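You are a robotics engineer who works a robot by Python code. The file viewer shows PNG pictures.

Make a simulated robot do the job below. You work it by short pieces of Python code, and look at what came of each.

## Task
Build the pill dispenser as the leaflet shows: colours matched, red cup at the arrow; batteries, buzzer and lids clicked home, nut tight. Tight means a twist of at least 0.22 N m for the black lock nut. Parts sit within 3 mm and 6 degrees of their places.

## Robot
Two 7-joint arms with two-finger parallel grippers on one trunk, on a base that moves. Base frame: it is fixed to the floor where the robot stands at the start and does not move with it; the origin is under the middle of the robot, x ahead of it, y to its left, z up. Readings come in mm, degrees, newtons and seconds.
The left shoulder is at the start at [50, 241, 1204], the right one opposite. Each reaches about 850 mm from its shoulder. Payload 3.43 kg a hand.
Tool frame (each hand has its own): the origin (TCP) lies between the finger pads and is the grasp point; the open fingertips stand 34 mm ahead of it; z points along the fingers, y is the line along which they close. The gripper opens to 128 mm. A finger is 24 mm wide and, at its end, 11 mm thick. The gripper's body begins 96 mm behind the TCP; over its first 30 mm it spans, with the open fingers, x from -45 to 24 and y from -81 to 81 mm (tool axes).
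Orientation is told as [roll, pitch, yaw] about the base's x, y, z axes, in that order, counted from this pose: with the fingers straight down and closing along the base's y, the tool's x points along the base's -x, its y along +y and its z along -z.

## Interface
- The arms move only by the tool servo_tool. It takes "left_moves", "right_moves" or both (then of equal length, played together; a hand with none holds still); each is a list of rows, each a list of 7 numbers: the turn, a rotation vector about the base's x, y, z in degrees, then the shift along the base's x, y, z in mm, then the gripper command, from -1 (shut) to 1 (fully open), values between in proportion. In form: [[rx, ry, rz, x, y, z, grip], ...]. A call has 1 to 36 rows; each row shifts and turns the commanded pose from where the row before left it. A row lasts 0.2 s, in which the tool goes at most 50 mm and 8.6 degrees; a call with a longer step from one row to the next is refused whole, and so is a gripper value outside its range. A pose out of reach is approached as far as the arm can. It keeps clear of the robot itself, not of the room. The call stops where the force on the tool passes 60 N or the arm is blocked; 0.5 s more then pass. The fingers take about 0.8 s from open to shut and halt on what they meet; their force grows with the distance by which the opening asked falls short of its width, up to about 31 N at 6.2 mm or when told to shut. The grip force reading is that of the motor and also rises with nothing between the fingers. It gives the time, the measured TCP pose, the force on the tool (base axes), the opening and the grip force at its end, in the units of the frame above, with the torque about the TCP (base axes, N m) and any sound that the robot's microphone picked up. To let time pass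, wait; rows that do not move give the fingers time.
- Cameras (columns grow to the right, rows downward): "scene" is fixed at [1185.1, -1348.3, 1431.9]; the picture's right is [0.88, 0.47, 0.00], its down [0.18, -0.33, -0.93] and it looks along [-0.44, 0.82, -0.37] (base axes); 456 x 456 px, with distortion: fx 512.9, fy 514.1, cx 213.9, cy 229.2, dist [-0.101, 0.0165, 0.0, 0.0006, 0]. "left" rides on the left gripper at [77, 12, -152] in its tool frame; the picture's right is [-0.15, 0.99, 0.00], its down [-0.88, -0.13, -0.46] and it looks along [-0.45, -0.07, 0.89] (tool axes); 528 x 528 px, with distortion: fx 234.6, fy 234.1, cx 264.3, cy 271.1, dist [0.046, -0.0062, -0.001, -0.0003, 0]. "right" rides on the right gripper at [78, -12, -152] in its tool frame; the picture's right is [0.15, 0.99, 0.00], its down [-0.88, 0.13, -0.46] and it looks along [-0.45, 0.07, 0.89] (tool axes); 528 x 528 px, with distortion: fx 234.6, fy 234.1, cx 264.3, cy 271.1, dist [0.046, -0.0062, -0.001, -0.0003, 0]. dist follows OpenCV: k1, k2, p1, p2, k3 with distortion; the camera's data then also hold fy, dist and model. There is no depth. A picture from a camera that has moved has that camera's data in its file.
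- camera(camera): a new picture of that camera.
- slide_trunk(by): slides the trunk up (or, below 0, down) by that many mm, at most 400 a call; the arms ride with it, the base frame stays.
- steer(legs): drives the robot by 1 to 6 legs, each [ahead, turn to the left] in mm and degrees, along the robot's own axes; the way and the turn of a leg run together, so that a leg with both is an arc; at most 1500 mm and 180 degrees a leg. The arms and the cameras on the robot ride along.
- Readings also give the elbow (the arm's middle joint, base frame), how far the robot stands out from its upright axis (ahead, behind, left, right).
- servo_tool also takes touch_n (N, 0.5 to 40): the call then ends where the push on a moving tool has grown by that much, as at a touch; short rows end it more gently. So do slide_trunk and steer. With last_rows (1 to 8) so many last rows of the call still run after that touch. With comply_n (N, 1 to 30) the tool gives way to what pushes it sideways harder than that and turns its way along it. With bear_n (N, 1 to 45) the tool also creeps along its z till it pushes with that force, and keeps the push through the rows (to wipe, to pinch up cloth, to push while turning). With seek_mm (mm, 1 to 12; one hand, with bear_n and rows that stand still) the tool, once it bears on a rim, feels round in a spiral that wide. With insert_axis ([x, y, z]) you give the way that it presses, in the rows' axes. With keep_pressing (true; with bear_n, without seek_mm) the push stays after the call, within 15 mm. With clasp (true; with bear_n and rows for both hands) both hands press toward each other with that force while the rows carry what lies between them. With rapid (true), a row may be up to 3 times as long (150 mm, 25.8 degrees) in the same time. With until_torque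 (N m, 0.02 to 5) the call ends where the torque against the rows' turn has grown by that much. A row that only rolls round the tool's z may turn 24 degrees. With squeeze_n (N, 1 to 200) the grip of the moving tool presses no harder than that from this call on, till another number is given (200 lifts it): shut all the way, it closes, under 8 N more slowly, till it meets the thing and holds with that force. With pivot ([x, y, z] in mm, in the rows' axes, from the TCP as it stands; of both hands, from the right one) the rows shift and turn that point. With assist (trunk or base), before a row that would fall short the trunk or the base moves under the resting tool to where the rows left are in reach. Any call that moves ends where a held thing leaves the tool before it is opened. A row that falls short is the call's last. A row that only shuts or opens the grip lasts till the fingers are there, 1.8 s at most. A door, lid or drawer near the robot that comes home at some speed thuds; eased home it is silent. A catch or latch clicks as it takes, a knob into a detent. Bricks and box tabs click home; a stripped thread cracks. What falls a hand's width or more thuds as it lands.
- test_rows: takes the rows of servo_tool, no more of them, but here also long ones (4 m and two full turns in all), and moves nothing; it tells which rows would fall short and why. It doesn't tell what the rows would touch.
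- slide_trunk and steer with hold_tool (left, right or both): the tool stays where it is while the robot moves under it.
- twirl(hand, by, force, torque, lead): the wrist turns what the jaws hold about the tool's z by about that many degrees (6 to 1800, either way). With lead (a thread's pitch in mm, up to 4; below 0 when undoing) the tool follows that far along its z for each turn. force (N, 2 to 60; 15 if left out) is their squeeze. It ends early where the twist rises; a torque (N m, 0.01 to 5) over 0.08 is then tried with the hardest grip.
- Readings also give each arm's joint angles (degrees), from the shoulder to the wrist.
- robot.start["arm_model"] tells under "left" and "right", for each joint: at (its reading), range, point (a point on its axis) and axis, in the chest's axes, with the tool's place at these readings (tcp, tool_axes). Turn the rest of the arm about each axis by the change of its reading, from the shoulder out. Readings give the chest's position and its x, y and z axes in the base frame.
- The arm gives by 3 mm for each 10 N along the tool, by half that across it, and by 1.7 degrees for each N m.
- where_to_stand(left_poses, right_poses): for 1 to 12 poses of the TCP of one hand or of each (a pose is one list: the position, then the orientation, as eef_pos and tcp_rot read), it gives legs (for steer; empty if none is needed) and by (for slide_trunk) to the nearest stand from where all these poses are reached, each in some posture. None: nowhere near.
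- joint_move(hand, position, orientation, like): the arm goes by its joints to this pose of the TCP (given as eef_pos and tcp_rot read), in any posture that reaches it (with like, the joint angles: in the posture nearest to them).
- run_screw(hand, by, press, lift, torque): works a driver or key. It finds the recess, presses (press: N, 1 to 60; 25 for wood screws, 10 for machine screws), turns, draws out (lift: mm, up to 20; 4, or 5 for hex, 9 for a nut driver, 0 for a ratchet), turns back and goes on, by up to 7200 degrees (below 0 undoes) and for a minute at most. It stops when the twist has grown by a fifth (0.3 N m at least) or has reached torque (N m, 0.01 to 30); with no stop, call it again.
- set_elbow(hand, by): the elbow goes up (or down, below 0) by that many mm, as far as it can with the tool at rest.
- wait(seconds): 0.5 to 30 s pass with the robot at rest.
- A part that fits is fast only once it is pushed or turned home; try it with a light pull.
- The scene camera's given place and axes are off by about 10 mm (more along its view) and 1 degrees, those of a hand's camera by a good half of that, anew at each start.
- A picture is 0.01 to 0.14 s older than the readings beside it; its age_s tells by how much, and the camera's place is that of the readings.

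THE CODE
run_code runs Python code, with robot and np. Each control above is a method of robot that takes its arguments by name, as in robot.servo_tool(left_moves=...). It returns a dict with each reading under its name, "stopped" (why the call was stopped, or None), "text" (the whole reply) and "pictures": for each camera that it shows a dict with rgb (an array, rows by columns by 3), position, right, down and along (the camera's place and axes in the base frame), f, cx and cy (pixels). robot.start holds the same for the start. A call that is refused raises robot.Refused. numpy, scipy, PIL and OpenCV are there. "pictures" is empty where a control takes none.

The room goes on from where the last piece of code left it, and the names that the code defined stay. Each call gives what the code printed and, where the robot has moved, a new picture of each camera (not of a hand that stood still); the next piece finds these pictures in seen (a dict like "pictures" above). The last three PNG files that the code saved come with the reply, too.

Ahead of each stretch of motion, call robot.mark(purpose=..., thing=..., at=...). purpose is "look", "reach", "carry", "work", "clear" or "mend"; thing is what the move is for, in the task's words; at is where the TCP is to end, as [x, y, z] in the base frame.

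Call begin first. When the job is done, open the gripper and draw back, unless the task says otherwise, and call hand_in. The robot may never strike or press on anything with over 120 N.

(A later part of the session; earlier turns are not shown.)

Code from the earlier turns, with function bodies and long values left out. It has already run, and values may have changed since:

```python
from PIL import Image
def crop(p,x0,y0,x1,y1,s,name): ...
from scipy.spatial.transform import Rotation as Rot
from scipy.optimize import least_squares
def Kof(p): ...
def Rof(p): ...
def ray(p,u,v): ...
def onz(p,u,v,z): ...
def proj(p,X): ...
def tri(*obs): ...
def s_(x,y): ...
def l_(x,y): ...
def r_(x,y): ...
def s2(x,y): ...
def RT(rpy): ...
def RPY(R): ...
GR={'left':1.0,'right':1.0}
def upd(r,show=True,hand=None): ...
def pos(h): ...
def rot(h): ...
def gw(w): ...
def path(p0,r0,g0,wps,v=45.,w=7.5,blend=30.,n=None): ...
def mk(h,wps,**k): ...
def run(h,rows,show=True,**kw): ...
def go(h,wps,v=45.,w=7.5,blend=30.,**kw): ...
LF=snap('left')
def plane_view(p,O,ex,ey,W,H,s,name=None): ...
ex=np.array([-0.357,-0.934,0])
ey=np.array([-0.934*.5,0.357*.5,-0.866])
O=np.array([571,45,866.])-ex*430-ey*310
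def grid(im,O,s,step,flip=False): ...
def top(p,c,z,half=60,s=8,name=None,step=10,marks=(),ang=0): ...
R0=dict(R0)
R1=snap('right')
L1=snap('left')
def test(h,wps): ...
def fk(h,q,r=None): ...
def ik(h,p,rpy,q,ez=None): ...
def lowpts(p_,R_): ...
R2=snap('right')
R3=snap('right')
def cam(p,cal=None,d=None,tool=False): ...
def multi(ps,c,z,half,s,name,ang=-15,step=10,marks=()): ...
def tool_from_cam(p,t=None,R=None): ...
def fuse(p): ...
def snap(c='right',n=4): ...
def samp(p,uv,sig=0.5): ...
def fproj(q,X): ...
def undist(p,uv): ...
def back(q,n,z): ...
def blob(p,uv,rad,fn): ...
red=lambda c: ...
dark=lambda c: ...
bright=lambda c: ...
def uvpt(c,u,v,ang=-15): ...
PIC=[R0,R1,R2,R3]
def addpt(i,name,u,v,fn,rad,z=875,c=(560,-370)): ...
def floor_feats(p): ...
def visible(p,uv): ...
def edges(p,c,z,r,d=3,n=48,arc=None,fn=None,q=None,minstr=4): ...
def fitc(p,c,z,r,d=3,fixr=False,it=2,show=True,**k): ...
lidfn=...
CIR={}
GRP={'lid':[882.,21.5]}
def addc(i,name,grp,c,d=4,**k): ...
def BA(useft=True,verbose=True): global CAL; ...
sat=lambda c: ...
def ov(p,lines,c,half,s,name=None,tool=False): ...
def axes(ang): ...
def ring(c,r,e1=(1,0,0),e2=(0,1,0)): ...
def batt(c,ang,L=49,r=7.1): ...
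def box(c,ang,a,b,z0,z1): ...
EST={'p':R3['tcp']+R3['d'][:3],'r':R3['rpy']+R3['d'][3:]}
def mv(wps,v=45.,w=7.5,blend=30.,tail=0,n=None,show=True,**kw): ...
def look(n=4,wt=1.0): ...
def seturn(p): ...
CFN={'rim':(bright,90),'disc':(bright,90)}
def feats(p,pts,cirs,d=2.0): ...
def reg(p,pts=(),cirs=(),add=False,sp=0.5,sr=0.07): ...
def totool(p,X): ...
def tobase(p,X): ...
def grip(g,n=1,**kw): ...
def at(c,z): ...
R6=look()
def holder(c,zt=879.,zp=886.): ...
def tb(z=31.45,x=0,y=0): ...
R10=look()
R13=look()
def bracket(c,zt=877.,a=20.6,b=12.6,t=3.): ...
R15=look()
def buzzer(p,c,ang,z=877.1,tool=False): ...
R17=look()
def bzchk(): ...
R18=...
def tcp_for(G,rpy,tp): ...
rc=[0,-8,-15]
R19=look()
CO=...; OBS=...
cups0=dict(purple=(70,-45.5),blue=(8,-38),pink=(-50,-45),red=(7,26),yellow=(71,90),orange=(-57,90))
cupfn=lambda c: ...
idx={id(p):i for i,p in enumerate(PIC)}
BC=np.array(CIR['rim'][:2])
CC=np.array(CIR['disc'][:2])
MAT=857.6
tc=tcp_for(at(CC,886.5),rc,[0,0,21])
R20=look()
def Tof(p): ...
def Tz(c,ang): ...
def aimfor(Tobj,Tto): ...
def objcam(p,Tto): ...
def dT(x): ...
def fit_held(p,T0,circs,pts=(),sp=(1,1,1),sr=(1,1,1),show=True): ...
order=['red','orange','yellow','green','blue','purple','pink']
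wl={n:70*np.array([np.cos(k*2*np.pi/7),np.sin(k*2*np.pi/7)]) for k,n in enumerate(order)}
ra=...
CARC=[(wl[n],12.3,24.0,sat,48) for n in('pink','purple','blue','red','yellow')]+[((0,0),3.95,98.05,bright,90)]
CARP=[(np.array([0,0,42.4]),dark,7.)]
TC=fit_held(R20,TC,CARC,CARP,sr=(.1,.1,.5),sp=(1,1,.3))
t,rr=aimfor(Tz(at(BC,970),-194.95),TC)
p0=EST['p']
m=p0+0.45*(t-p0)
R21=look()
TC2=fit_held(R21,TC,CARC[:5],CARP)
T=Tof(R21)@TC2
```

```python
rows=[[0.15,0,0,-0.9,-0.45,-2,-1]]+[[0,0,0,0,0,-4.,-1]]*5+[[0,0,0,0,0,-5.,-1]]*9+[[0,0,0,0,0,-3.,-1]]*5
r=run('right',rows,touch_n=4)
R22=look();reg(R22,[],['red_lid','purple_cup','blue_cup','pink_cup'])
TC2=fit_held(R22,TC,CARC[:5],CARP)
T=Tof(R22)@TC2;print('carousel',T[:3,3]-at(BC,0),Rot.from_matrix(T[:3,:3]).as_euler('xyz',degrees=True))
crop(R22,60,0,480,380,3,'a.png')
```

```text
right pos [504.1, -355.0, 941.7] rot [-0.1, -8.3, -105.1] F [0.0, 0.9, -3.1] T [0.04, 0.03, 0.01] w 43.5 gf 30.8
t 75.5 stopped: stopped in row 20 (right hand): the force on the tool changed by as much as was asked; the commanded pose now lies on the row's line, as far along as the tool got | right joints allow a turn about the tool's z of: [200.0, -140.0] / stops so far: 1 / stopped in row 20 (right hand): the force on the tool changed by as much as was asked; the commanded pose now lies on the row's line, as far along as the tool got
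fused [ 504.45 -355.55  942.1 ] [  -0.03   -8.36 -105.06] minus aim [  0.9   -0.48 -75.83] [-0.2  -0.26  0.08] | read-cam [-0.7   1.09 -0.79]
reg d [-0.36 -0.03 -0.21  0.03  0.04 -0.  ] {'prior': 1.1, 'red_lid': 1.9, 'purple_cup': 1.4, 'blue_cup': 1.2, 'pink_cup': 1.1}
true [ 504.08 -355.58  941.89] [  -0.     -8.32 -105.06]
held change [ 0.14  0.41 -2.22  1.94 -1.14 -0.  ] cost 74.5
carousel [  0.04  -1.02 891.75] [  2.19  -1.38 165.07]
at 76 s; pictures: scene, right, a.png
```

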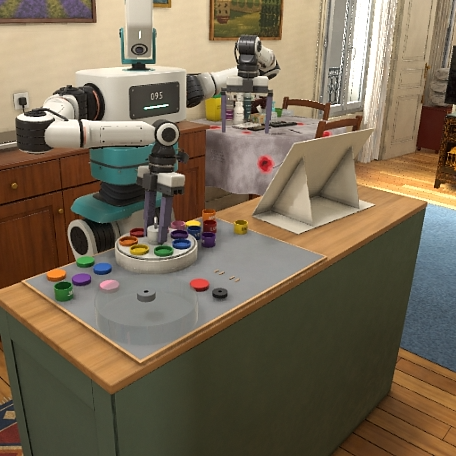

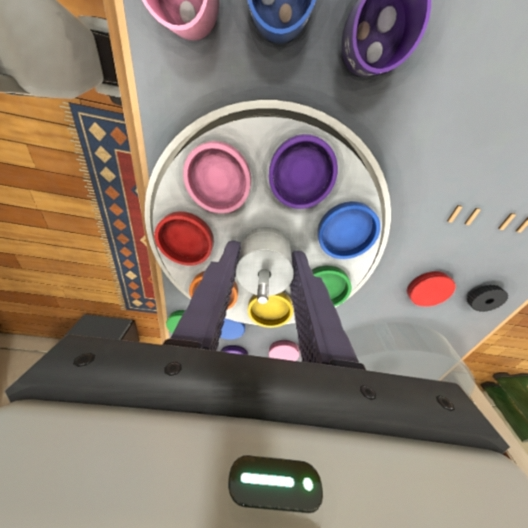

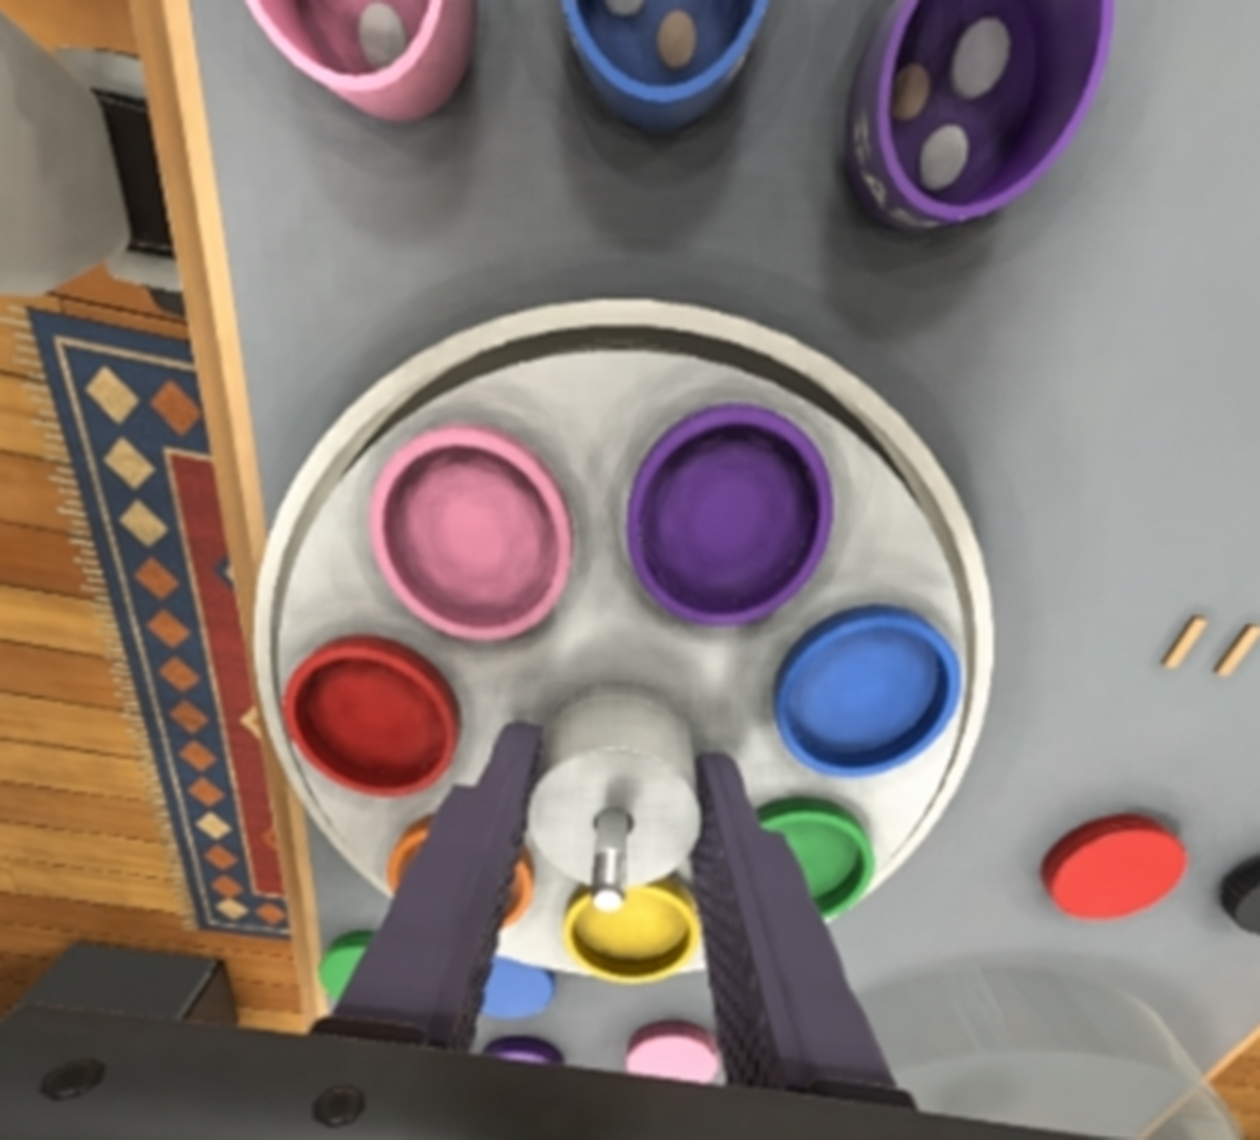

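```python
a=plane_view(LF,O+ex*10+ey*135,ex,ey,200,175,6,None)
Image.fromarray(a).save('a.png')
crop(L1,400,50,528,230,7,'b.png')
for p in (R3,R19,R10):
    for n in('pink','red','purple'):
        f=fitc(p,CIR[n+'_well'],869.9,20.6,1.5,fn=cupfn,show=False)
        if f: print(n,f[0]-CIR[n+'_well'][:2],round(f[1],2),len(f[2]))
```

```text
pink [-0.08  0.16] 20.66 48
red [-0.03  0.04] 20.64 48
pink [ 0.2  -0.09] 20.61 48
red [ 0.13 -0.16] 20.6 39
purple [0.13 0.01] 20.75 48
pink [0.04 0.08] 20.73 48
red [ 0.06 -0.1 ] 20.74 48
at 76 s; pictures: a.png, b.png
```

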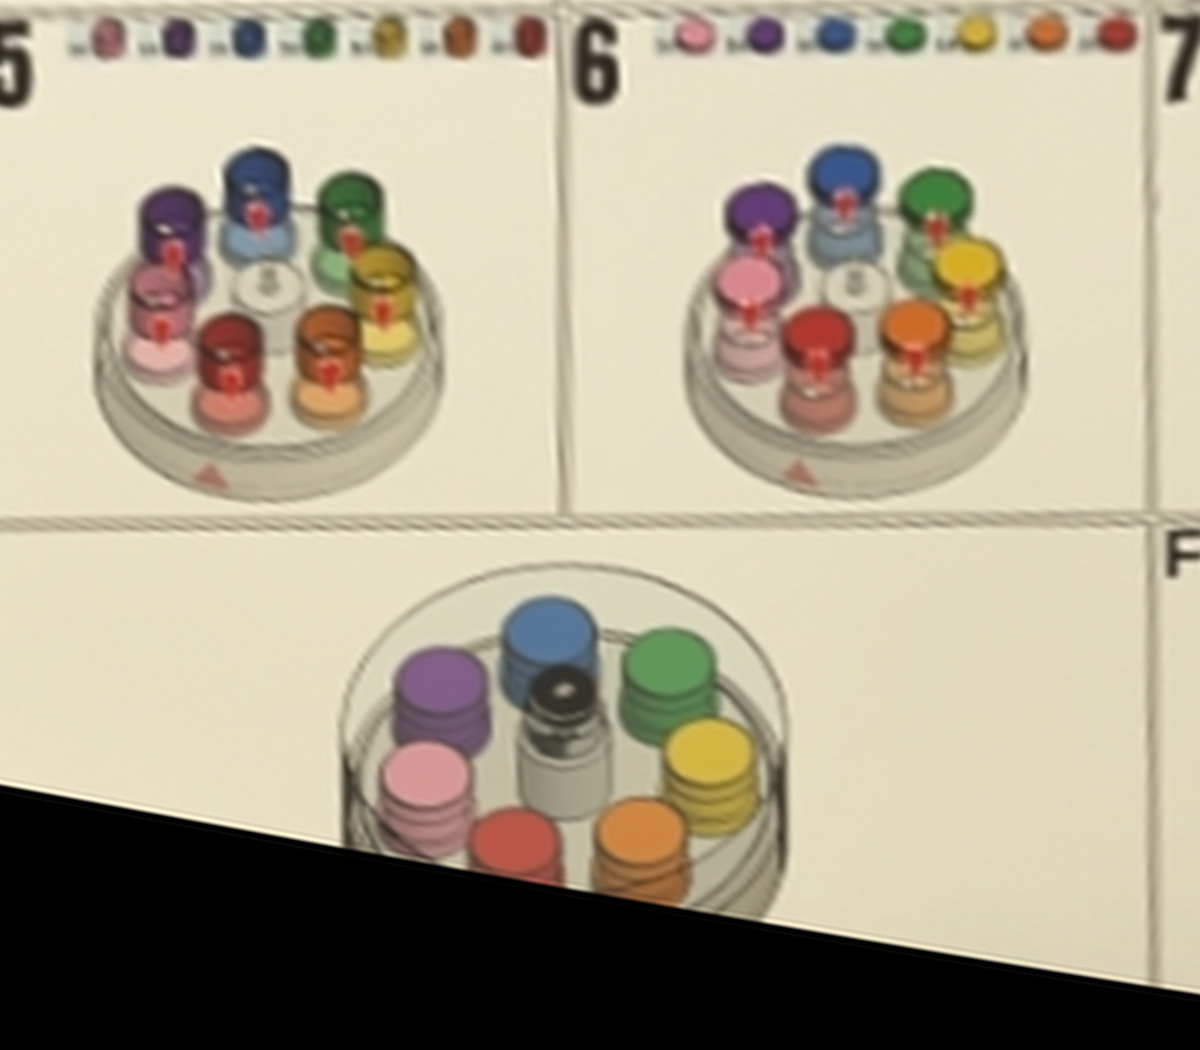

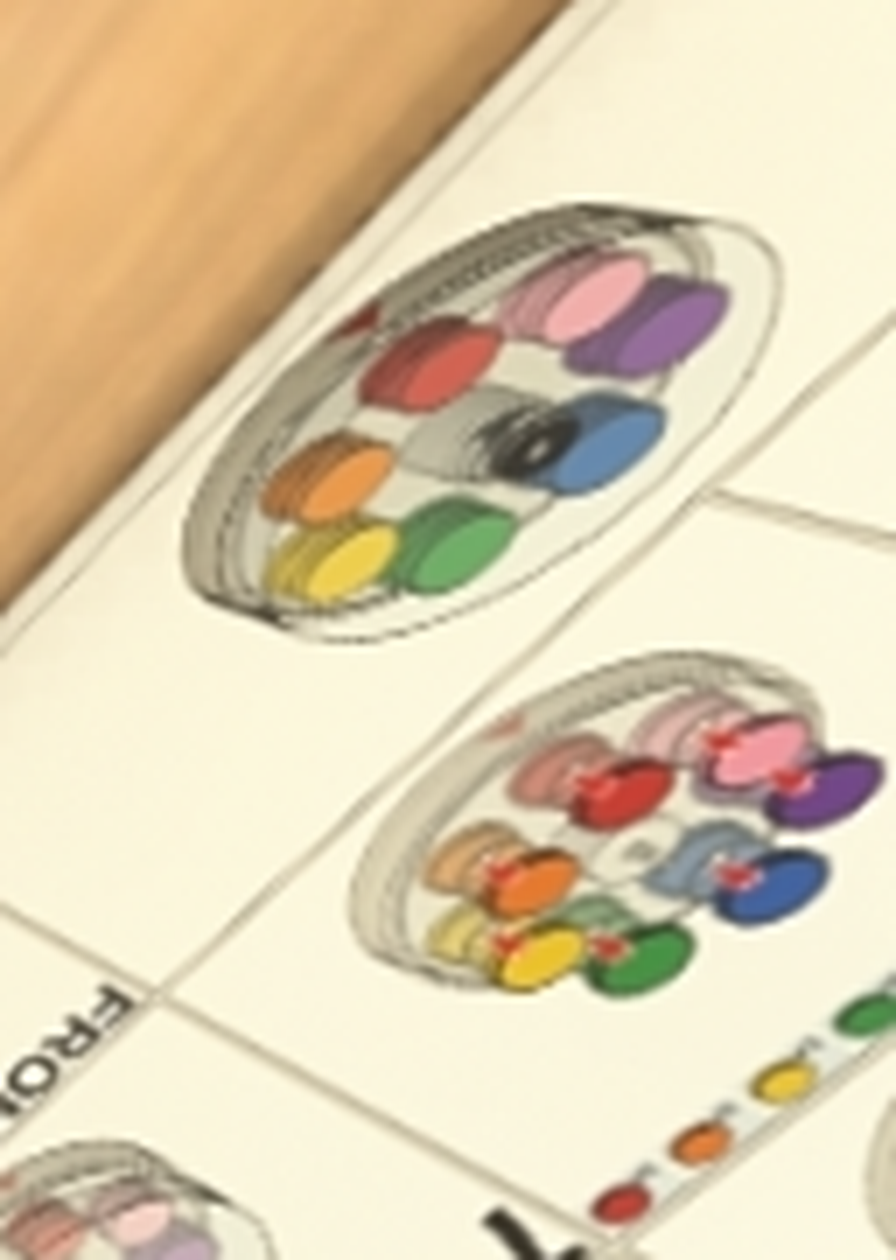

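```python
print('leaflet corner',onz(cam(R19),470,215,857))
CAR={'c':BC.copy(),'a':-194.95,'z':893.8}
def wellpos(n): a=np.radians(CAR['a']+order.index(n)*360/7);return CAR['c']+70*np.array([np.cos(a),np.sin(a)])
CIR['orange_cup']=[498.2,-63.3,'cup']
def clear(c,yaw,w,obs):
    x,y=RT([0,0,yaw])[:2,0],RT([0,0,yaw])[:2,1];m=99
    for o,r in obs:
        d=np.array(o[:2])-np.array(c[:2]);dx=max(abs(d@x)-12,0);ay=abs(d@y);dy=max(w/2-ay,ay-w/2-11,0);m=min(m,np.hypot(dx,dy)-r)
    return m
seq=['purple','blue','pink','red','yellow','orange','green']
for i,n in enumerate(seq):
    o1=[(CIR[m+'_cup'],20) for m in seq[i+1:]]+[(BC,106)];o2=[(wellpos(m),20) for m in seq[:i]]+[(BC,22)]
    print(n,[(y,int(clear(CIR[n+'_cup'],y,49,o1)),int(clear(wellpos(n),y,48,o2))) for y in range(-135,-20,15)])
```

```text
leaflet corner [767.31 -13.79 857.  ]
purple [(-135, 5, 32), (-120, 6, 39), (-105, 7, 34), (-90, 5, 27), (-75, 9, 19), (-60, 11, 13), (-45, 11, 11), (-30, 12, 12)]
blue [(-135, 5, 5), (-120, 0, 4), (-105, 1, 8), (-90, 2, 11), (-75, 0, 12), (-60, 5, 11), (-45, 8, 13), (-30, 7, 20)]
pink [(-135, 22, 10), (-120, 27, 4), (-105, 34, 4), (-90, 37, 5), (-75, 35, 3), (-60, 36, 6), (-45, 30, 13), (-30, 24, 21)]
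red [(-135, 33, 12), (-120, 33, 11), (-105, 38, 12), (-90, 33, 11), (-75, 32, 6), (-60, 34, 3), (-45, 32, 5), (-30, 33, 4)]
yellow [(-135, 72, 19), (-120, 71, 27), (-105, 73, 34), (-90, 71, 39), (-75, 72, 33), (-60, 76, 25), (-45, 83, 17), (-30, 92, 11)]
orange [(-135, 99, 3), (-120, 99, 5), (-105, 99, 4), (-90, 99, 4), (-75, 99, 10), (-60, 99, 12), (-45, 99, 12), (-30, 99, 9)]
green [(-135, 99, 12), (-120, 99, 11), (-105, 99, 8), (-90, 99, 4), (-75, 99, 5), (-60, 99, 5), (-45, 99, 3), (-30, 99, 3)]
at 76 s; pictures: none, as the robot has not moved
```

```python
robot.mark(purpose='clear',thing='carousel',at=[504,-355,1008])
grip(gw(52))
EST['p']=np.array([504.0,-355.5,941.9]);EST['r']=np.array([0,-8.3,-105.06])
CUPZ=887.9;GZ=904.8
def fit_cup(p,c,z=None,r=17.9):
    f=fitc(p,c,z or CUPZ,r,2.5,fn=cupfn,fixr=True,show=False);return f[0]
def fit_wells(p,names,show=True):
    q=cam(p);X=[];G=[]
    for n in names:
        f=fitc(p,wellpos(n),CAR['z']+12.3,24.0,2.5,fn=sat,fixr=True,show=False)
        if f and len(f[2])>=30: X.append(f[0]);G.append(n)
    def f(x): return np.concatenate([(x[:2]+Rot.from_euler('z',x[2],degrees=True).as_matrix()[:2,:2]@wl[n]-c)/0.15 for n,c in zip(G,X)]+[[(x[2]-CAR['a'])/0.3]])
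    s=least_squares(f,np.r_[CAR['c'],CAR['a']])
    if show: print('wells',G,'centre-BC',s.x[:2]-BC,'ang %.2f'%s.x[2],'res',np.abs(s.fun[:-1]).max().round(1)*0.15)
    return s.x
n='purple';yaw=-75;c=CIR[n+'_cup'][:2]
robot.mark(purpose='reach',thing='purple cup',at=at(c,GZ).tolist())
mv([(at(EST['p'],1012),None,None),(at(0.5*(np.array(c)+BC),1005),[0,-3,-88],None),(at(c,960),[0,0,yaw],gw(49)),(at(c,930),None,None)],v=36,blend=18,tail=1)
p=look();reg(p,[],['rim','purple_cup','blue_cup','pink_cup','red_lid']);print(totool(p,at(fit_cup(p,c),CUPZ)))
x=fit_wells(p,order)
ov(p,[ring(at(wellpos(m),CAR['z']+12.3),24) for m in order],at(BC,906),120,5,'a.png');R23=p
```

```text
right pos [503.8, -355.3, 941.6] rot [0.1, -8.2, -105.1] F [0.2, 1.3, -0.3] T [0.01, 0.02, 0.02] w 51.9 gf 0.0
t 76.2 stopped: None | right joints allow a turn about the tool's z of: [200.0, -140.0] / stops so far: 1
right pos [586.6, -226.5, 929.8] rot [0.2, 0.2, -75.0] F [0.9, 0.1, 0.3] T [-0.01, -0.01, -0.01] w 50.0 gf 0.0
t 78.7 stopped: None | right joints allow a turn about the tool's z of: [220.0, -120.0] / stops so far: 1
fused [ 585.66 -226.34  929.69] [  0.24   0.17 -74.98] minus aim [-0.71  0.33 -0.31] [0.24 0.17 0.02] | read-cam [ 1.88 -0.32  0.22]
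reg d [ 0.25  0.21 -0.08 -0.01 -0.01 -0.07] {'prior': 1.2, 'rim': 2.5, 'purple_cup': 1.9, 'blue_cup': 1.1, 'pink_cup': 1.2}
true [ 585.92 -226.13  929.61] [  0.23   0.16 -75.05]
[-0.69  0.02 41.71]
wells ['red', 'pink'] centre-BC [-0.16 -1.09] ang -194.97 res 0.045
at 79 s; pictures: scene, right, a.png
```

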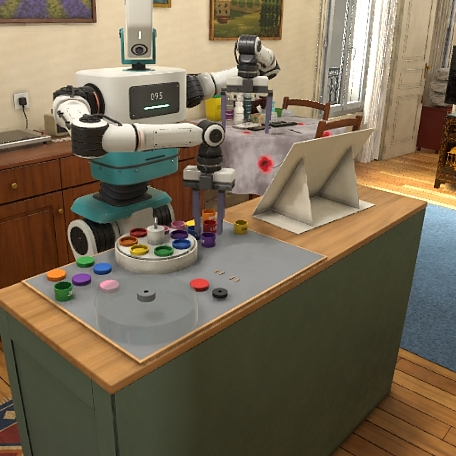

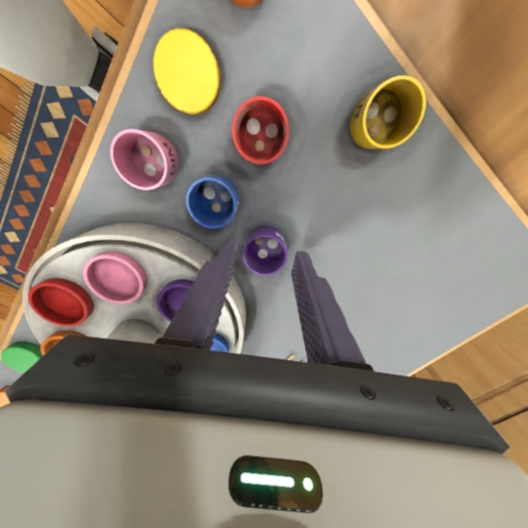

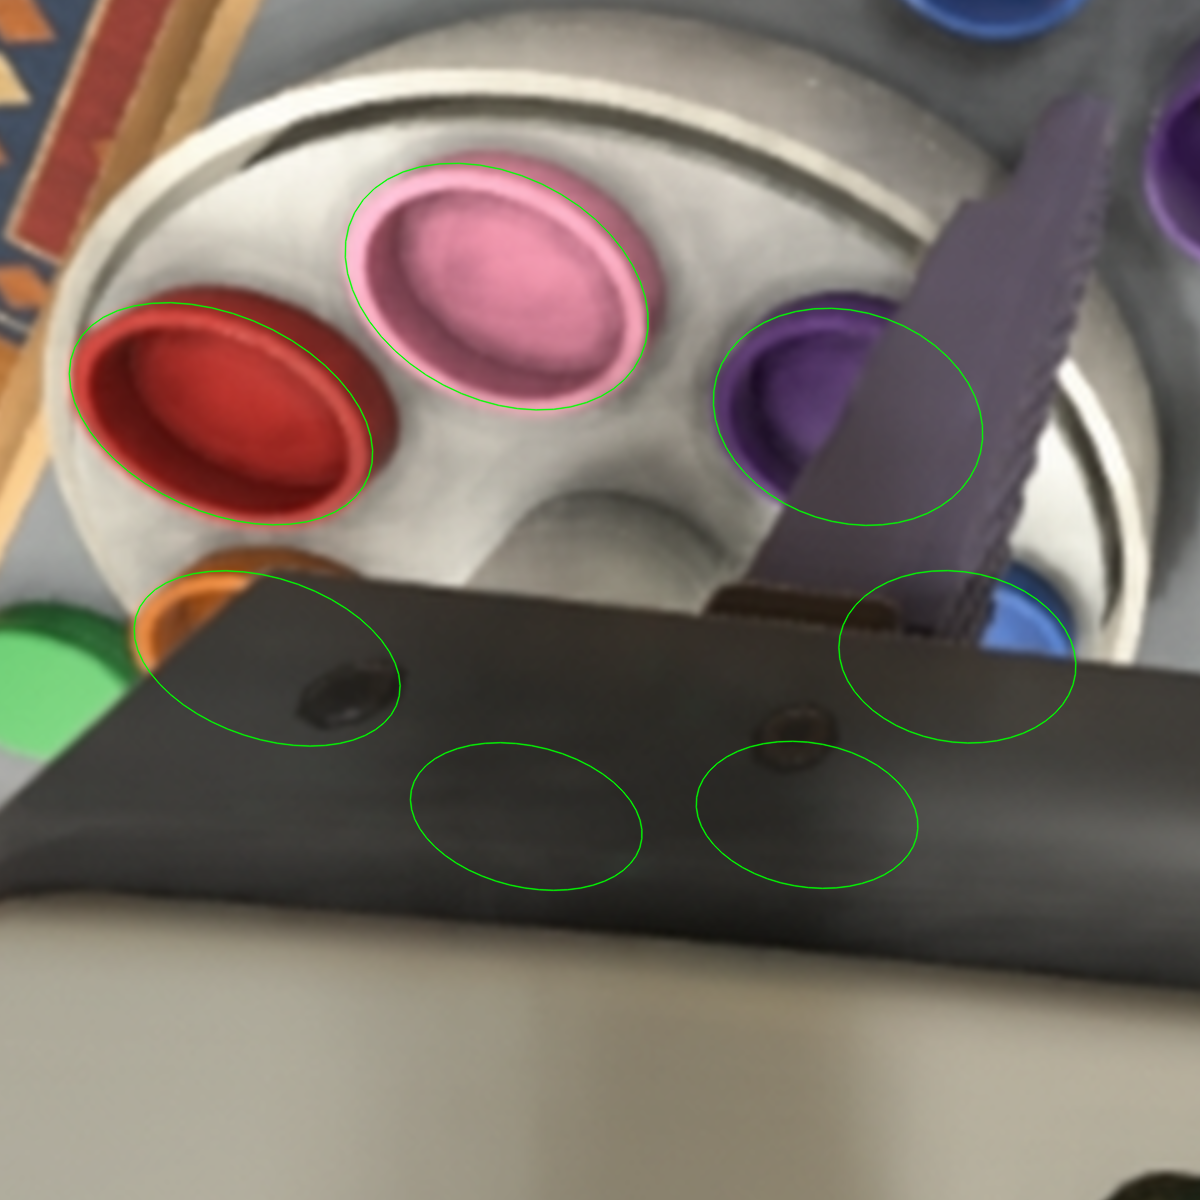

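```python
def fit_wells(p,names,show=True,mn=28):
    q=cam(p);X=[];G=[]
    for n in names:
        f=fitc(p,wellpos(n),CAR['z']+12.3,20.67,2.0,fn=cupfn,fixr=True,show=False)
        if f and len(f[2])>=mn: X.append(f[0]);G.append(n)
    if not G: return None
    def f(x): return np.concatenate([(x[:2]+Rot.from_euler('z',x[2],degrees=True).as_matrix()[:2,:2]@wl[n]-c)/0.15 for n,c in zip(G,X)]+[[(x[2]-CAR['a'])/0.3]])
    s=least_squares(f,np.r_[CAR['c'],CAR['a']])
    if show: print('wells',G,'centre-BC',s.x[:2]-BC,'ang %.2f'%s.x[2],'res %.2f'%(np.abs(s.fun[:-1]).max()*0.15))
    return s.x
fit_wells(R23,order)
reg(R23,[],['purple_cup','blue_cup','pink_cup','red_cup','yellow_cup','yellow_lid']);fit_wells(R23,order)
def held_cup(p,zt):
    q=cam(p,tool=True);p['dil']=3
    f=fitc(p,[0,0],zt,17.9,3,fn=cupfn,fixr=True,show=False,q=q,n=72);p.pop('dil')
    return np.r_[f[0],zt]
def grasp_cup(n,yaw,left):
    c=CIR[n+'_cup'][:2]
    mv([(at(c,GZ),[0,0,yaw],None)],v=15,tail=0,show=False);grip(-1)
    p=look();reg(p,[],[m+'_cup' for m in left]+['rim'])
    zt=totool(p,at(c,CUPZ))[2];H=held_cup(p,zt);print('cup in tool',H);return H,p
def carry_cup(n,yaw,H,via=None):
    w=wellpos(n);t=tcp_for(at(w,CAR['z']+12.3+3.5),[0,0,yaw],H+[0,0,30.3]);p0=EST['p']
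    d=(t-p0)[:2];s=np.clip((BC-p0[:2])@d/(d@d),0,1);near=np.linalg.norm(p0[:2]+s*d-BC)
    zc=1022 if near<55 else 992
    robot.mark(purpose='carry',thing=n+' cup',at=(t-[0,0,11.5]).tolist())
    wps=[(at(p0,965),None,None),(at(p0+0.25*(t-p0),zc),None,None),(at(t,zc),[0,0,yaw],None),(t,None,None)]
    rows=path(EST['p'],EST['r'],-1,wps[:-1]+[(t+[0,0,6],None,None)],v=32,blend=18)+[[0,0,0,0,0,-3,-1],[0,0,0,0,0,-2,-1],[0,0,0,0,0,-1,-1],[0.]*6+[-1]]
    run('right',rows);EST['p']=t.copy();EST['r']=np.array([0,0,yaw],float)
def cup_err(n,H,left,empty):
    p=look();reg(p,[],[m+'_cup' for m in left]+[m+'_lid' for m in lidfn if m!='yellow' or 'skipy' not in CAR])
    H2=held_cup(p,H[2]);x=fit_wells(p,[m for m in empty if m!=n])
    b=tobase(p,H2+[0,0,30.3]);e=b[:2]-wellpos(n)
    if x is not None: e2=b[:2]-(x[:2]+Rot.from_euler('z',x[2],degrees=True).as_matrix()[:2,:2]@wl[n])
    else: e2=e
    print('cup in tool',H2,'bottom z %.1f'%b[2],'off map',e,'off seen wells',e2);return p,e,e2,b[2]
H,p=grasp_cup('purple',-75,seq[1:5])
carry_cup('purple',-75,H)
p,e,e2,z=cup_err('purple',H,seq[1:5],order)
ov(p,[ring(at(wellpos(m),CAR['z']+12.3),20.7) for m in order]+[ring(tobase(p,H),17.9)],at(BC+[20,30],906),120,5,'a.png');
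```

```text
wells ['red', 'pink'] centre-BC [-0.27 -1.37] ang -195.02 res 0.07
reg d [ 0.34  0.41 -0.01 -0.02  0.01 -0.01] {'prior': 1.1, 'purple_cup': 2.1, 'blue_cup': 1.4, 'pink_cup': 1.5, 'red_cup': 2.8, 'yellow_cup': 2.5, 'yellow_lid': 3.5}
true [ 586.   -225.94  929.68] [  0.22   0.18 -74.99]
wells ['red', 'pink'] centre-BC [-0.15 -1.39] ang -194.99 res 0.09
right pos [585.9, -226.1, 904.4] rot [0.1, 0.3, -75.1] F [0.5, -0.4, 0.3] T [0.02, -0.02, -0.02] w 38.2 gf 31.7
t 81.0 stopped: None | right joints allow a turn about the tool's z of: [220.0, -120.0] / stops so far: 1
fused [ 586.63 -226.2   905.2 ] [  0.17   0.17 -75.01] minus aim [0.26 0.46 0.4 ] [ 0.17  0.17 -0.01] | read-cam [-1.46  0.21 -1.59]
reg d [-0.72 -0.44 -0.07 -0.03  0.02 -0.01] {'prior': 1.8, 'blue_cup': 2.0, 'pink_cup': 2.2, 'red_cup': 2.8, 'yellow_cup': 2.1, 'rim': 2.2}
true [ 585.91 -226.64  905.13] [  0.14   0.2  -75.02]
cup in tool [-0.37  0.06 17.23]
right pos [535.3, -294.2, 957.1] rot [0.1, 0.2, -75.0] F [-0.7, -0.6, 0.4] T [-0.02, -0.02, -0.01] w 38.2 gf 31.2
t 83.8 stopped: None | right joints allow a turn about the tool's z of: [220.0, -120.0] / stops so far: 1
fused [ 535.81 -294.14  957.06] [  0.18   0.19 -74.99] minus aim [ 0.08  0.16 -0.07] [0.18 0.19 0.01] | read-cam [-1.02 -0.12  0.09]
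reg d [-0.13 -0.4   0.46  0.02  0.03 -0.04] {'prior': 1.5, 'blue_cup': 2.1, 'pink_cup': 2.6, 'red_cup': 2.3, 'yellow_cup': 1.3, 'green_lid': 2.2, 'blue_lid': 2.0, 'yellow_lid': 2.8}
true [ 535.68 -294.55  957.52] [  0.2    0.22 -75.03]
wells ['red', 'orange', 'green', 'pink'] centre-BC [ 0.07 -0.7 ] ang -194.99 res 0.13
cup in tool [-0.46  0.03 17.23] bottom z 910.0 off map [ 0.03 -0.13] off seen wells [-0.09  0.59]
at 84 s; pictures: scene, right, a.png
```

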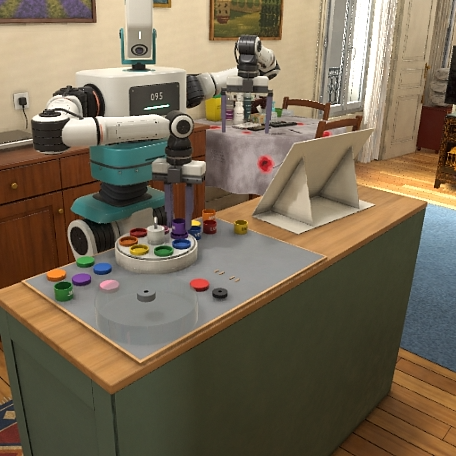

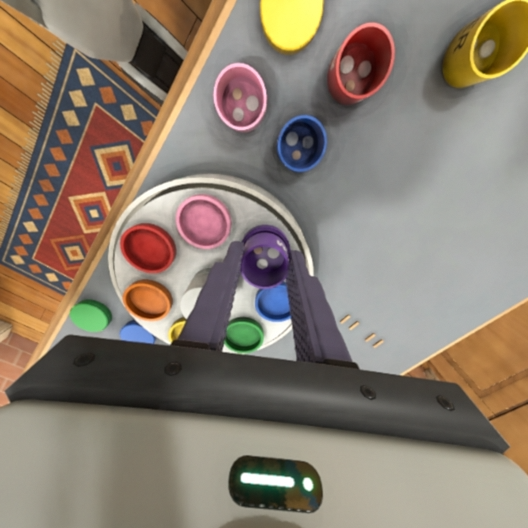

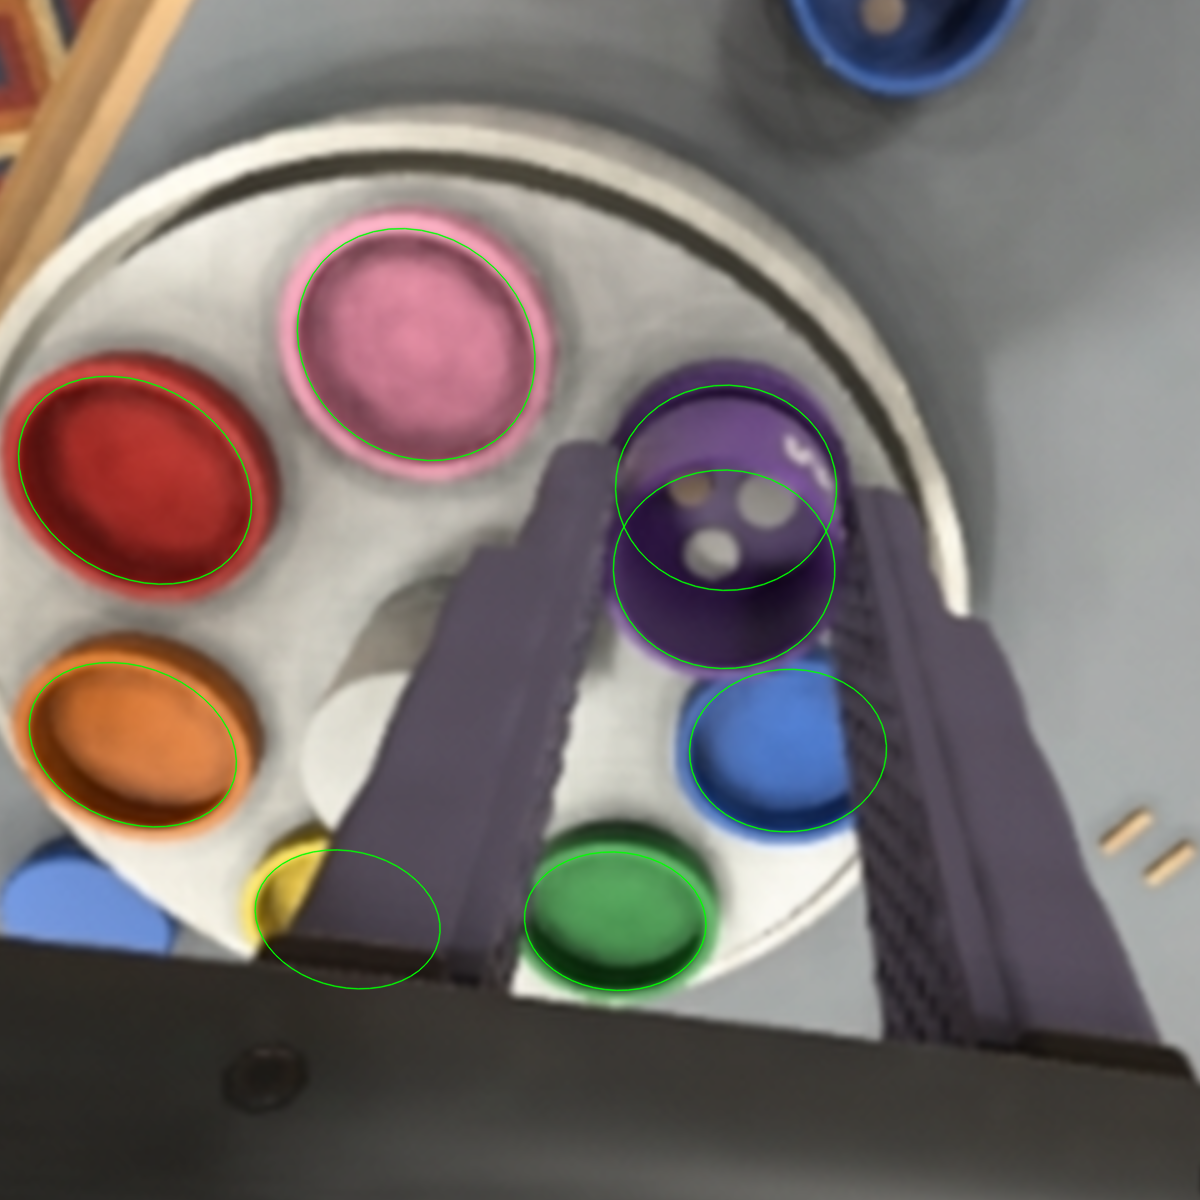

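```python
CAR['c']=BC+[0.1,-0.6];CAR['a']=-194.98
def lower(e,z,zgoal,gain=0.7,tn=4,over=3.5):
    dz=z-zgoal+over;k=int(np.ceil((dz-0.5)/2.5))
    rows=[[0,0,0,-gain*e[0],-gain*e[1],-0.5,GR['right']]]+[[0,0,0,0,0,-(dz-0.5)/k,GR['right']]]*k
    rows=[[float(x) for x in r] for r in rows]
    r=run('right',rows,touch_n=tn);EST['p'][:2]-=gain*np.array(e[:2]);return r
lower(e2,z,898.2)
p,e,e2,z=cup_err('purple',H,seq[1:5],order)
ov(p,[ring(at(wellpos(m),CAR['z']+12.3),20.7) for m in order]+[ring(tobase(p,H),17.9)],at(wellpos('purple'),906),60,8,'a.png');
```

```text
right pos [535.7, -294.4, 942.0] rot [0.1, 0.2, -75.1] F [0.5, 0.2, 2.1] T [-0.01, 0.0, 0.02] w 38.2 gf 30.9
t 85.6 stopped: None | right joints allow a turn about the tool's z of: [220.0, -120.0] / stops so far: 1
fused [ 535.99 -294.69  942.38] [  0.17   0.17 -75.05] minus aim [  0.21   0.02 -14.75] [ 0.17  0.17 -0.05] | read-cam [-0.58  0.58 -0.75]
reg d [-0.78 -0.08  0.32  0.04  0.03  0.01] {'prior': 1.8, 'blue_cup': 2.2, 'pink_cup': 2.7, 'red_cup': 2.4, 'yellow_cup': 0.9, 'green_lid': 2.4, 'yellow_lid': 2.9}
true [ 535.21 -294.77  942.69] [  0.21   0.21 -75.03]
wells ['red', 'orange', 'pink'] centre-BC [-0.25 -2.34] ang -195.15 res 2.84
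cup in tool [-0.41  0.02 17.23] bottom z 895.2 off map [-0.6   0.31] off seen wells [-0.43  2.15]
at 86 s; pictures: scene, right, a.png
```

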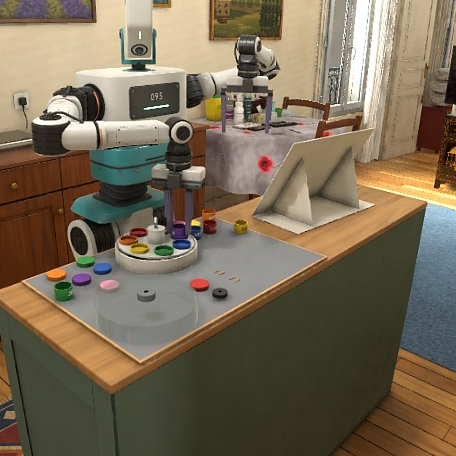

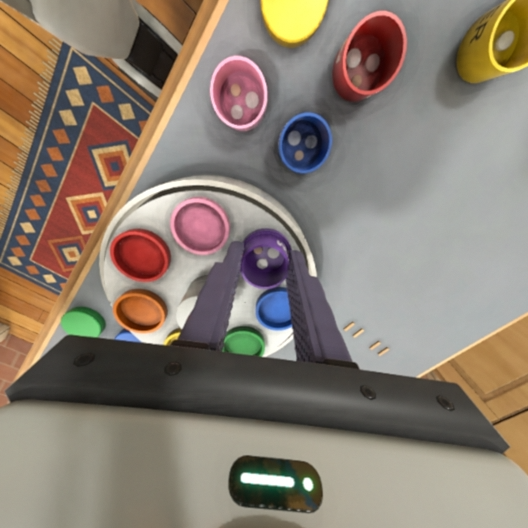

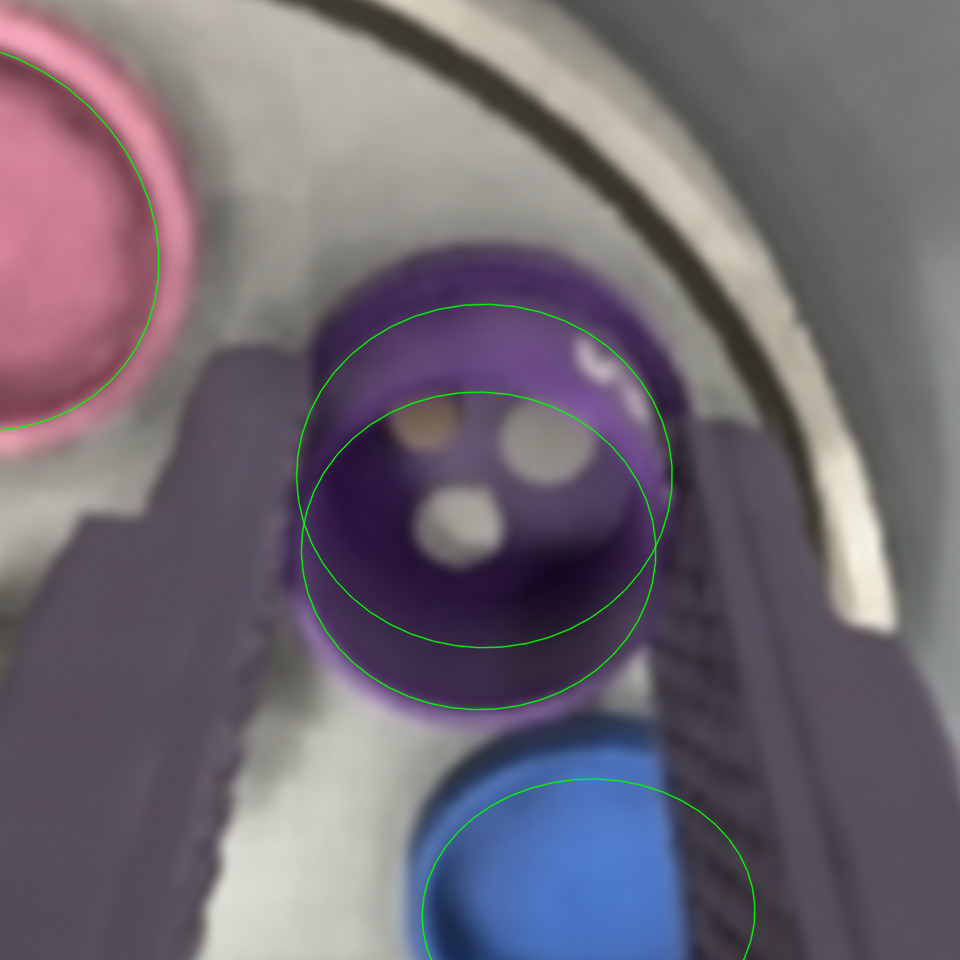

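```python
def release(w,up=0.):
    rows=([[0,0,0,0,0,float(up),GR['right']]] if up else [])+[[0.]*6+[gw(w)]]
    r=run('right',rows);return r
def reach(c,yaw,zg,w,name,zclear=985,ztop=None):
    p0=EST['p'];t=at(c,zg);d=(t-p0)[:2];s=np.clip((BC-p0[:2])@d/(d@d),0,1);near=np.linalg.norm(p0[:2]+s*d-BC)
    zc=1012 if near<58 else zclear
    robot.mark(purpose='reach',thing=name,at=t.tolist())
    far=np.linalg.norm(d)
    wps=[(at(p0,zc),None,None),(at(p0+(1-min(0.4,45/far))*(t-p0),zc),[0,0,yaw],gw(w)),(at(c,min(zc-15,zg+60)),None,None),(at(c,zg+8),None,None)]
    rows=path(EST['p'],EST['r'],GR['right'],wps,v=36,blend=16)
    g=rows[-1][6];rows+=[[0,0,0,0,0,-4,g],[0,0,0,0,0,-3,g],[0,0,0,0,0,-1,g]]
    r=run('right',rows);EST['p']=t.copy();EST['r']=np.array([0,0,yaw],float);return r
def take_cup(n,yaw,left):
    c=CIR[n+'_cup'][:2];reach(c,yaw,GZ,49,n+' cup');grip(-1)
    p=look();reg(p,[],[m+'_cup' for m in left]+['rim']+[m+'_lid' for m in lidfn])
    zt=totool(p,at(c,CUPZ))[2];H=held_cup(p,zt);print('cup in tool',H);return H,p
robot.mark(purpose='clear',thing='purple cup',at=at(wellpos('purple'),985).tolist())
release(49,3);EST['p'][2]=945.4
H,p=take_cup('blue',-52,seq[2:5])
fit_wells(p,order[:5]+['pink'])
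carry_cup('blue',-52,H)
p,e,e2,z=cup_err('blue',H,seq[2:5],[m for m in order if m not in seq[:1]])
def showcar(p,H=None,placed=()):
    ov(p,[ring(at(wellpos(m),CAR['z']+(34.7 if m in placed else 12.3)),17.9 if m in placed else 20.7) for m in order]+([ring(tobase(p,H),17.9)] if H is not None else []),at((BC+p['tcp'][:2])/2,906),140,4,'a.png')
showcar(p,H,seq[:1])
```

```text
right pos [534.5, -294.1, 943.3] rot [0.1, 0.2, -75.1] F [-0.4, -0.1, -0.6] T [0.03, -0.01, 0.0] w 49.5 gf 0.0
t 86.4 stopped: None | right joints allow a turn about the tool's z of: [220.0, -120.0] / stops so far: 1
right pos [528.3, -201.8, 904.1] rot [0.1, 0.1, -52.1] F [-0.2, -0.6, 0.3] T [0.0, 0.0, -0.01] w 49.5 gf 0.0
t 89.0 stopped: None | right joints allow a turn about the tool's z of: [240.0, -110.0] / stops so far: 1
right pos [527.3, -203.2, 903.8] rot [0.1, 0.1, -52.1] F [-0.3, 0.8, -0.6] T [0.0, -0.01, -0.04] w 38.7 gf 30.3
t 90.2 stopped: None | right joints allow a turn about the tool's z of: [240.0, -110.0] / stops so far: 1
fused [ 527.88 -203.64  904.64] [  0.09   0.1  -52.07] minus aim [-0.1  -0.67 -0.16] [ 0.09  0.1  -0.07] | read-cam [-1.17  0.88 -1.68]
reg d [-0.76  0.32  0.33 -0.    0.06 -0.04] {'prior': 2.1, 'pink_cup': 3.6, 'red_cup': 2.1, 'yellow_cup': 1.4, 'rim': 2.2, 'yellow_lid': 1.9}
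true [ 527.12 -203.32  904.98] [  0.09   0.16 -52.12]
cup in tool [-0.2   0.04 17.08]
wells ['red', 'pink'] centre-BC [ 0.01 -1.49] ang -194.33 res 0.26
right pos [570.8, -344.1, 956.2] rot [0.1, 0.1, -52.1] F [-1.0, 0.4, -0.9] T [-0.02, -0.02, 0.02] w 38.7 gf 31.0
t 93.2 stopped: None | right joints allow a turn about the tool's z of: [260.0, -80.0] / stops so far: 1
fused [ 572.02 -344.58  956.05] [  0.13   0.1  -52.06] minus aim [ 0.08 -0.59 -0.92] [ 0.13  0.1  -0.06] | read-cam [-2.44  0.96  0.29]
reg d [-0.38  0.91  0.4   0.08  0.05 -0.01] {'prior': 2.6, 'pink_cup': 1.3, 'red_cup': 1.9, 'green_lid': 1.3, 'blue_lid': 1.9, 'pink_lid': 1.7, 'red_lid': 2.1, 'purple_lid': 2.6}
true [ 571.63 -343.67  956.45] [  0.21   0.15 -52.08]
wells ['red', 'orange', 'yellow', 'pink'] centre-BC [ 0.32 -0.66] ang -194.15 res 0.10
cup in tool [-0.22  0.04 17.08] bottom z 909.1 off map [-0.31  0.5 ] off seen wells [-0.34 -0.43]
at 93 s; pictures: scene, right, a.png
```

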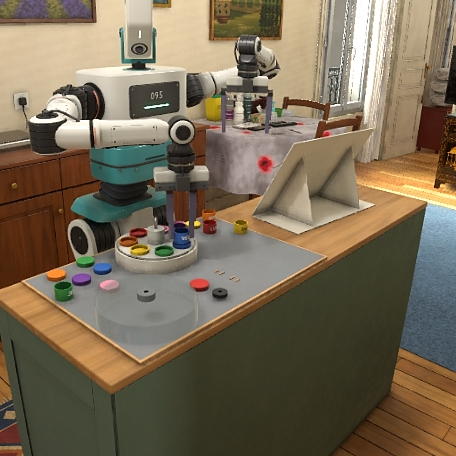

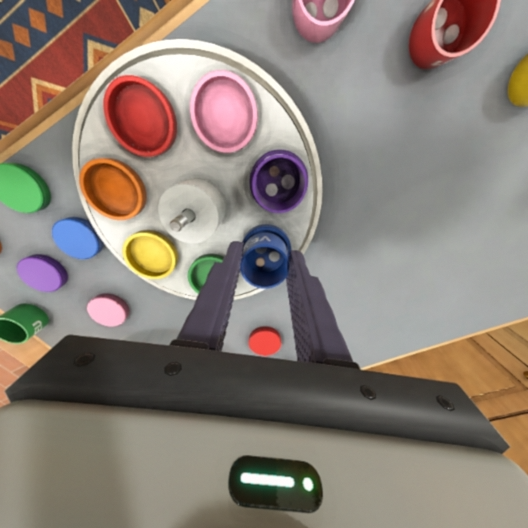

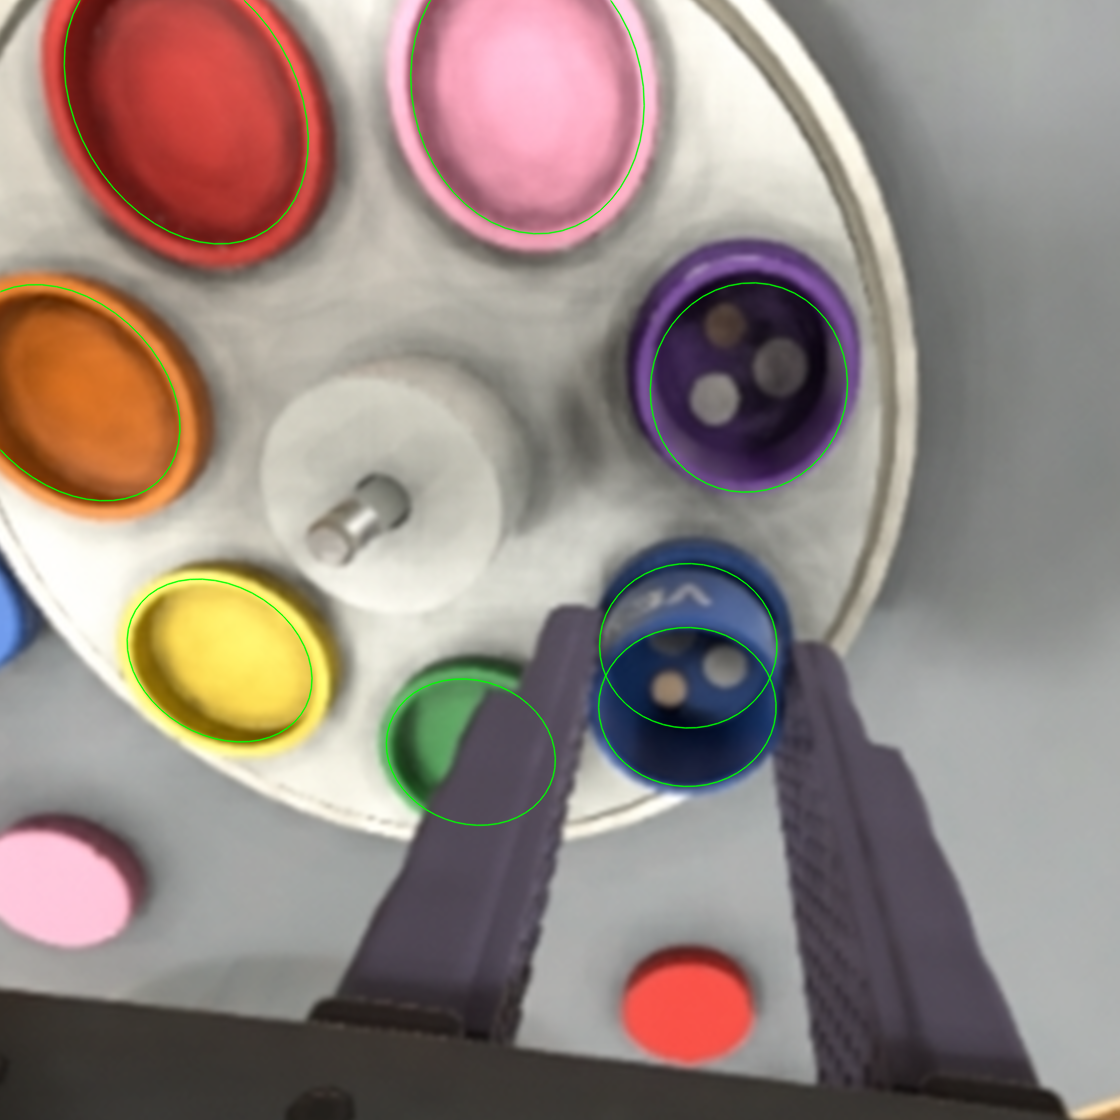

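```python
def setcar(p,empty):
    x=fit_wells(p,empty,show=False)
    if x is not None: CAR['c']=x[:2].copy();CAR['a']=float(x[2])
def seat(n,H,e,z,left,empty):
    r=lower(e,z,898.0,over=0.3,tn=3)
    p=look();reg(p,[],[m+'_cup' for m in left]+[m+'_lid' for m in lidfn]);H2=held_cup(p,H[2]);b=tobase(p,H2+[0,0,30.3])
    fit_wells(p,[m for m in empty if m!=n])
    print('cup in tool',H2,'bottom',b[2].round(1),'off',b[:2]-wellpos(n));EST['p'][2]=(p['tcp']+p['d'][:3])[2]
    return p,b[2]
emp=[m for m in order if m not in seq[:2]];setcar(p,emp)
p,z=seat('blue',H,e2,z,seq[2:5],emp)
showcar(p,H,seq[:1])
```

```text
right pos [571.8, -343.2, 944.9] rot [0.1, 0.1, -52.1] F [-0.5, -0.2, -0.4] T [0.01, 0.02, -0.01] w 38.7 gf 31.3
t 94.9 stopped: None | right joints allow a turn about the tool's z of: [260.0, -80.0] / stops so far: 1
fused [ 572.23 -343.06  945.28] [  0.11   0.15 -52.07] minus aim [  0.06   0.63 -11.7 ] [ 0.11  0.15 -0.07] | read-cam [-0.87 -0.28 -0.76]
reg d [-0.15 -0.43 -0.11  0.04  0.01 -0.02] {'prior': 1.1, 'pink_cup': 1.7, 'red_cup': 1.6, 'green_lid': 1.1, 'blue_lid': 1.9, 'pink_lid': 1.8, 'red_lid': 1.5, 'purple_lid': 2.4}
true [ 572.08 -343.49  945.17] [  0.15   0.15 -52.08]
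wells ['red', 'orange', 'yellow', 'pink'] centre-BC [ 0.29 -0.53] ang -194.34 res 0.13
cup in tool [-0.26  0.08 17.08] bottom 897.8 off [ 0.17 -0.27]
at 95 s; pictures: scene, right, a.png
```

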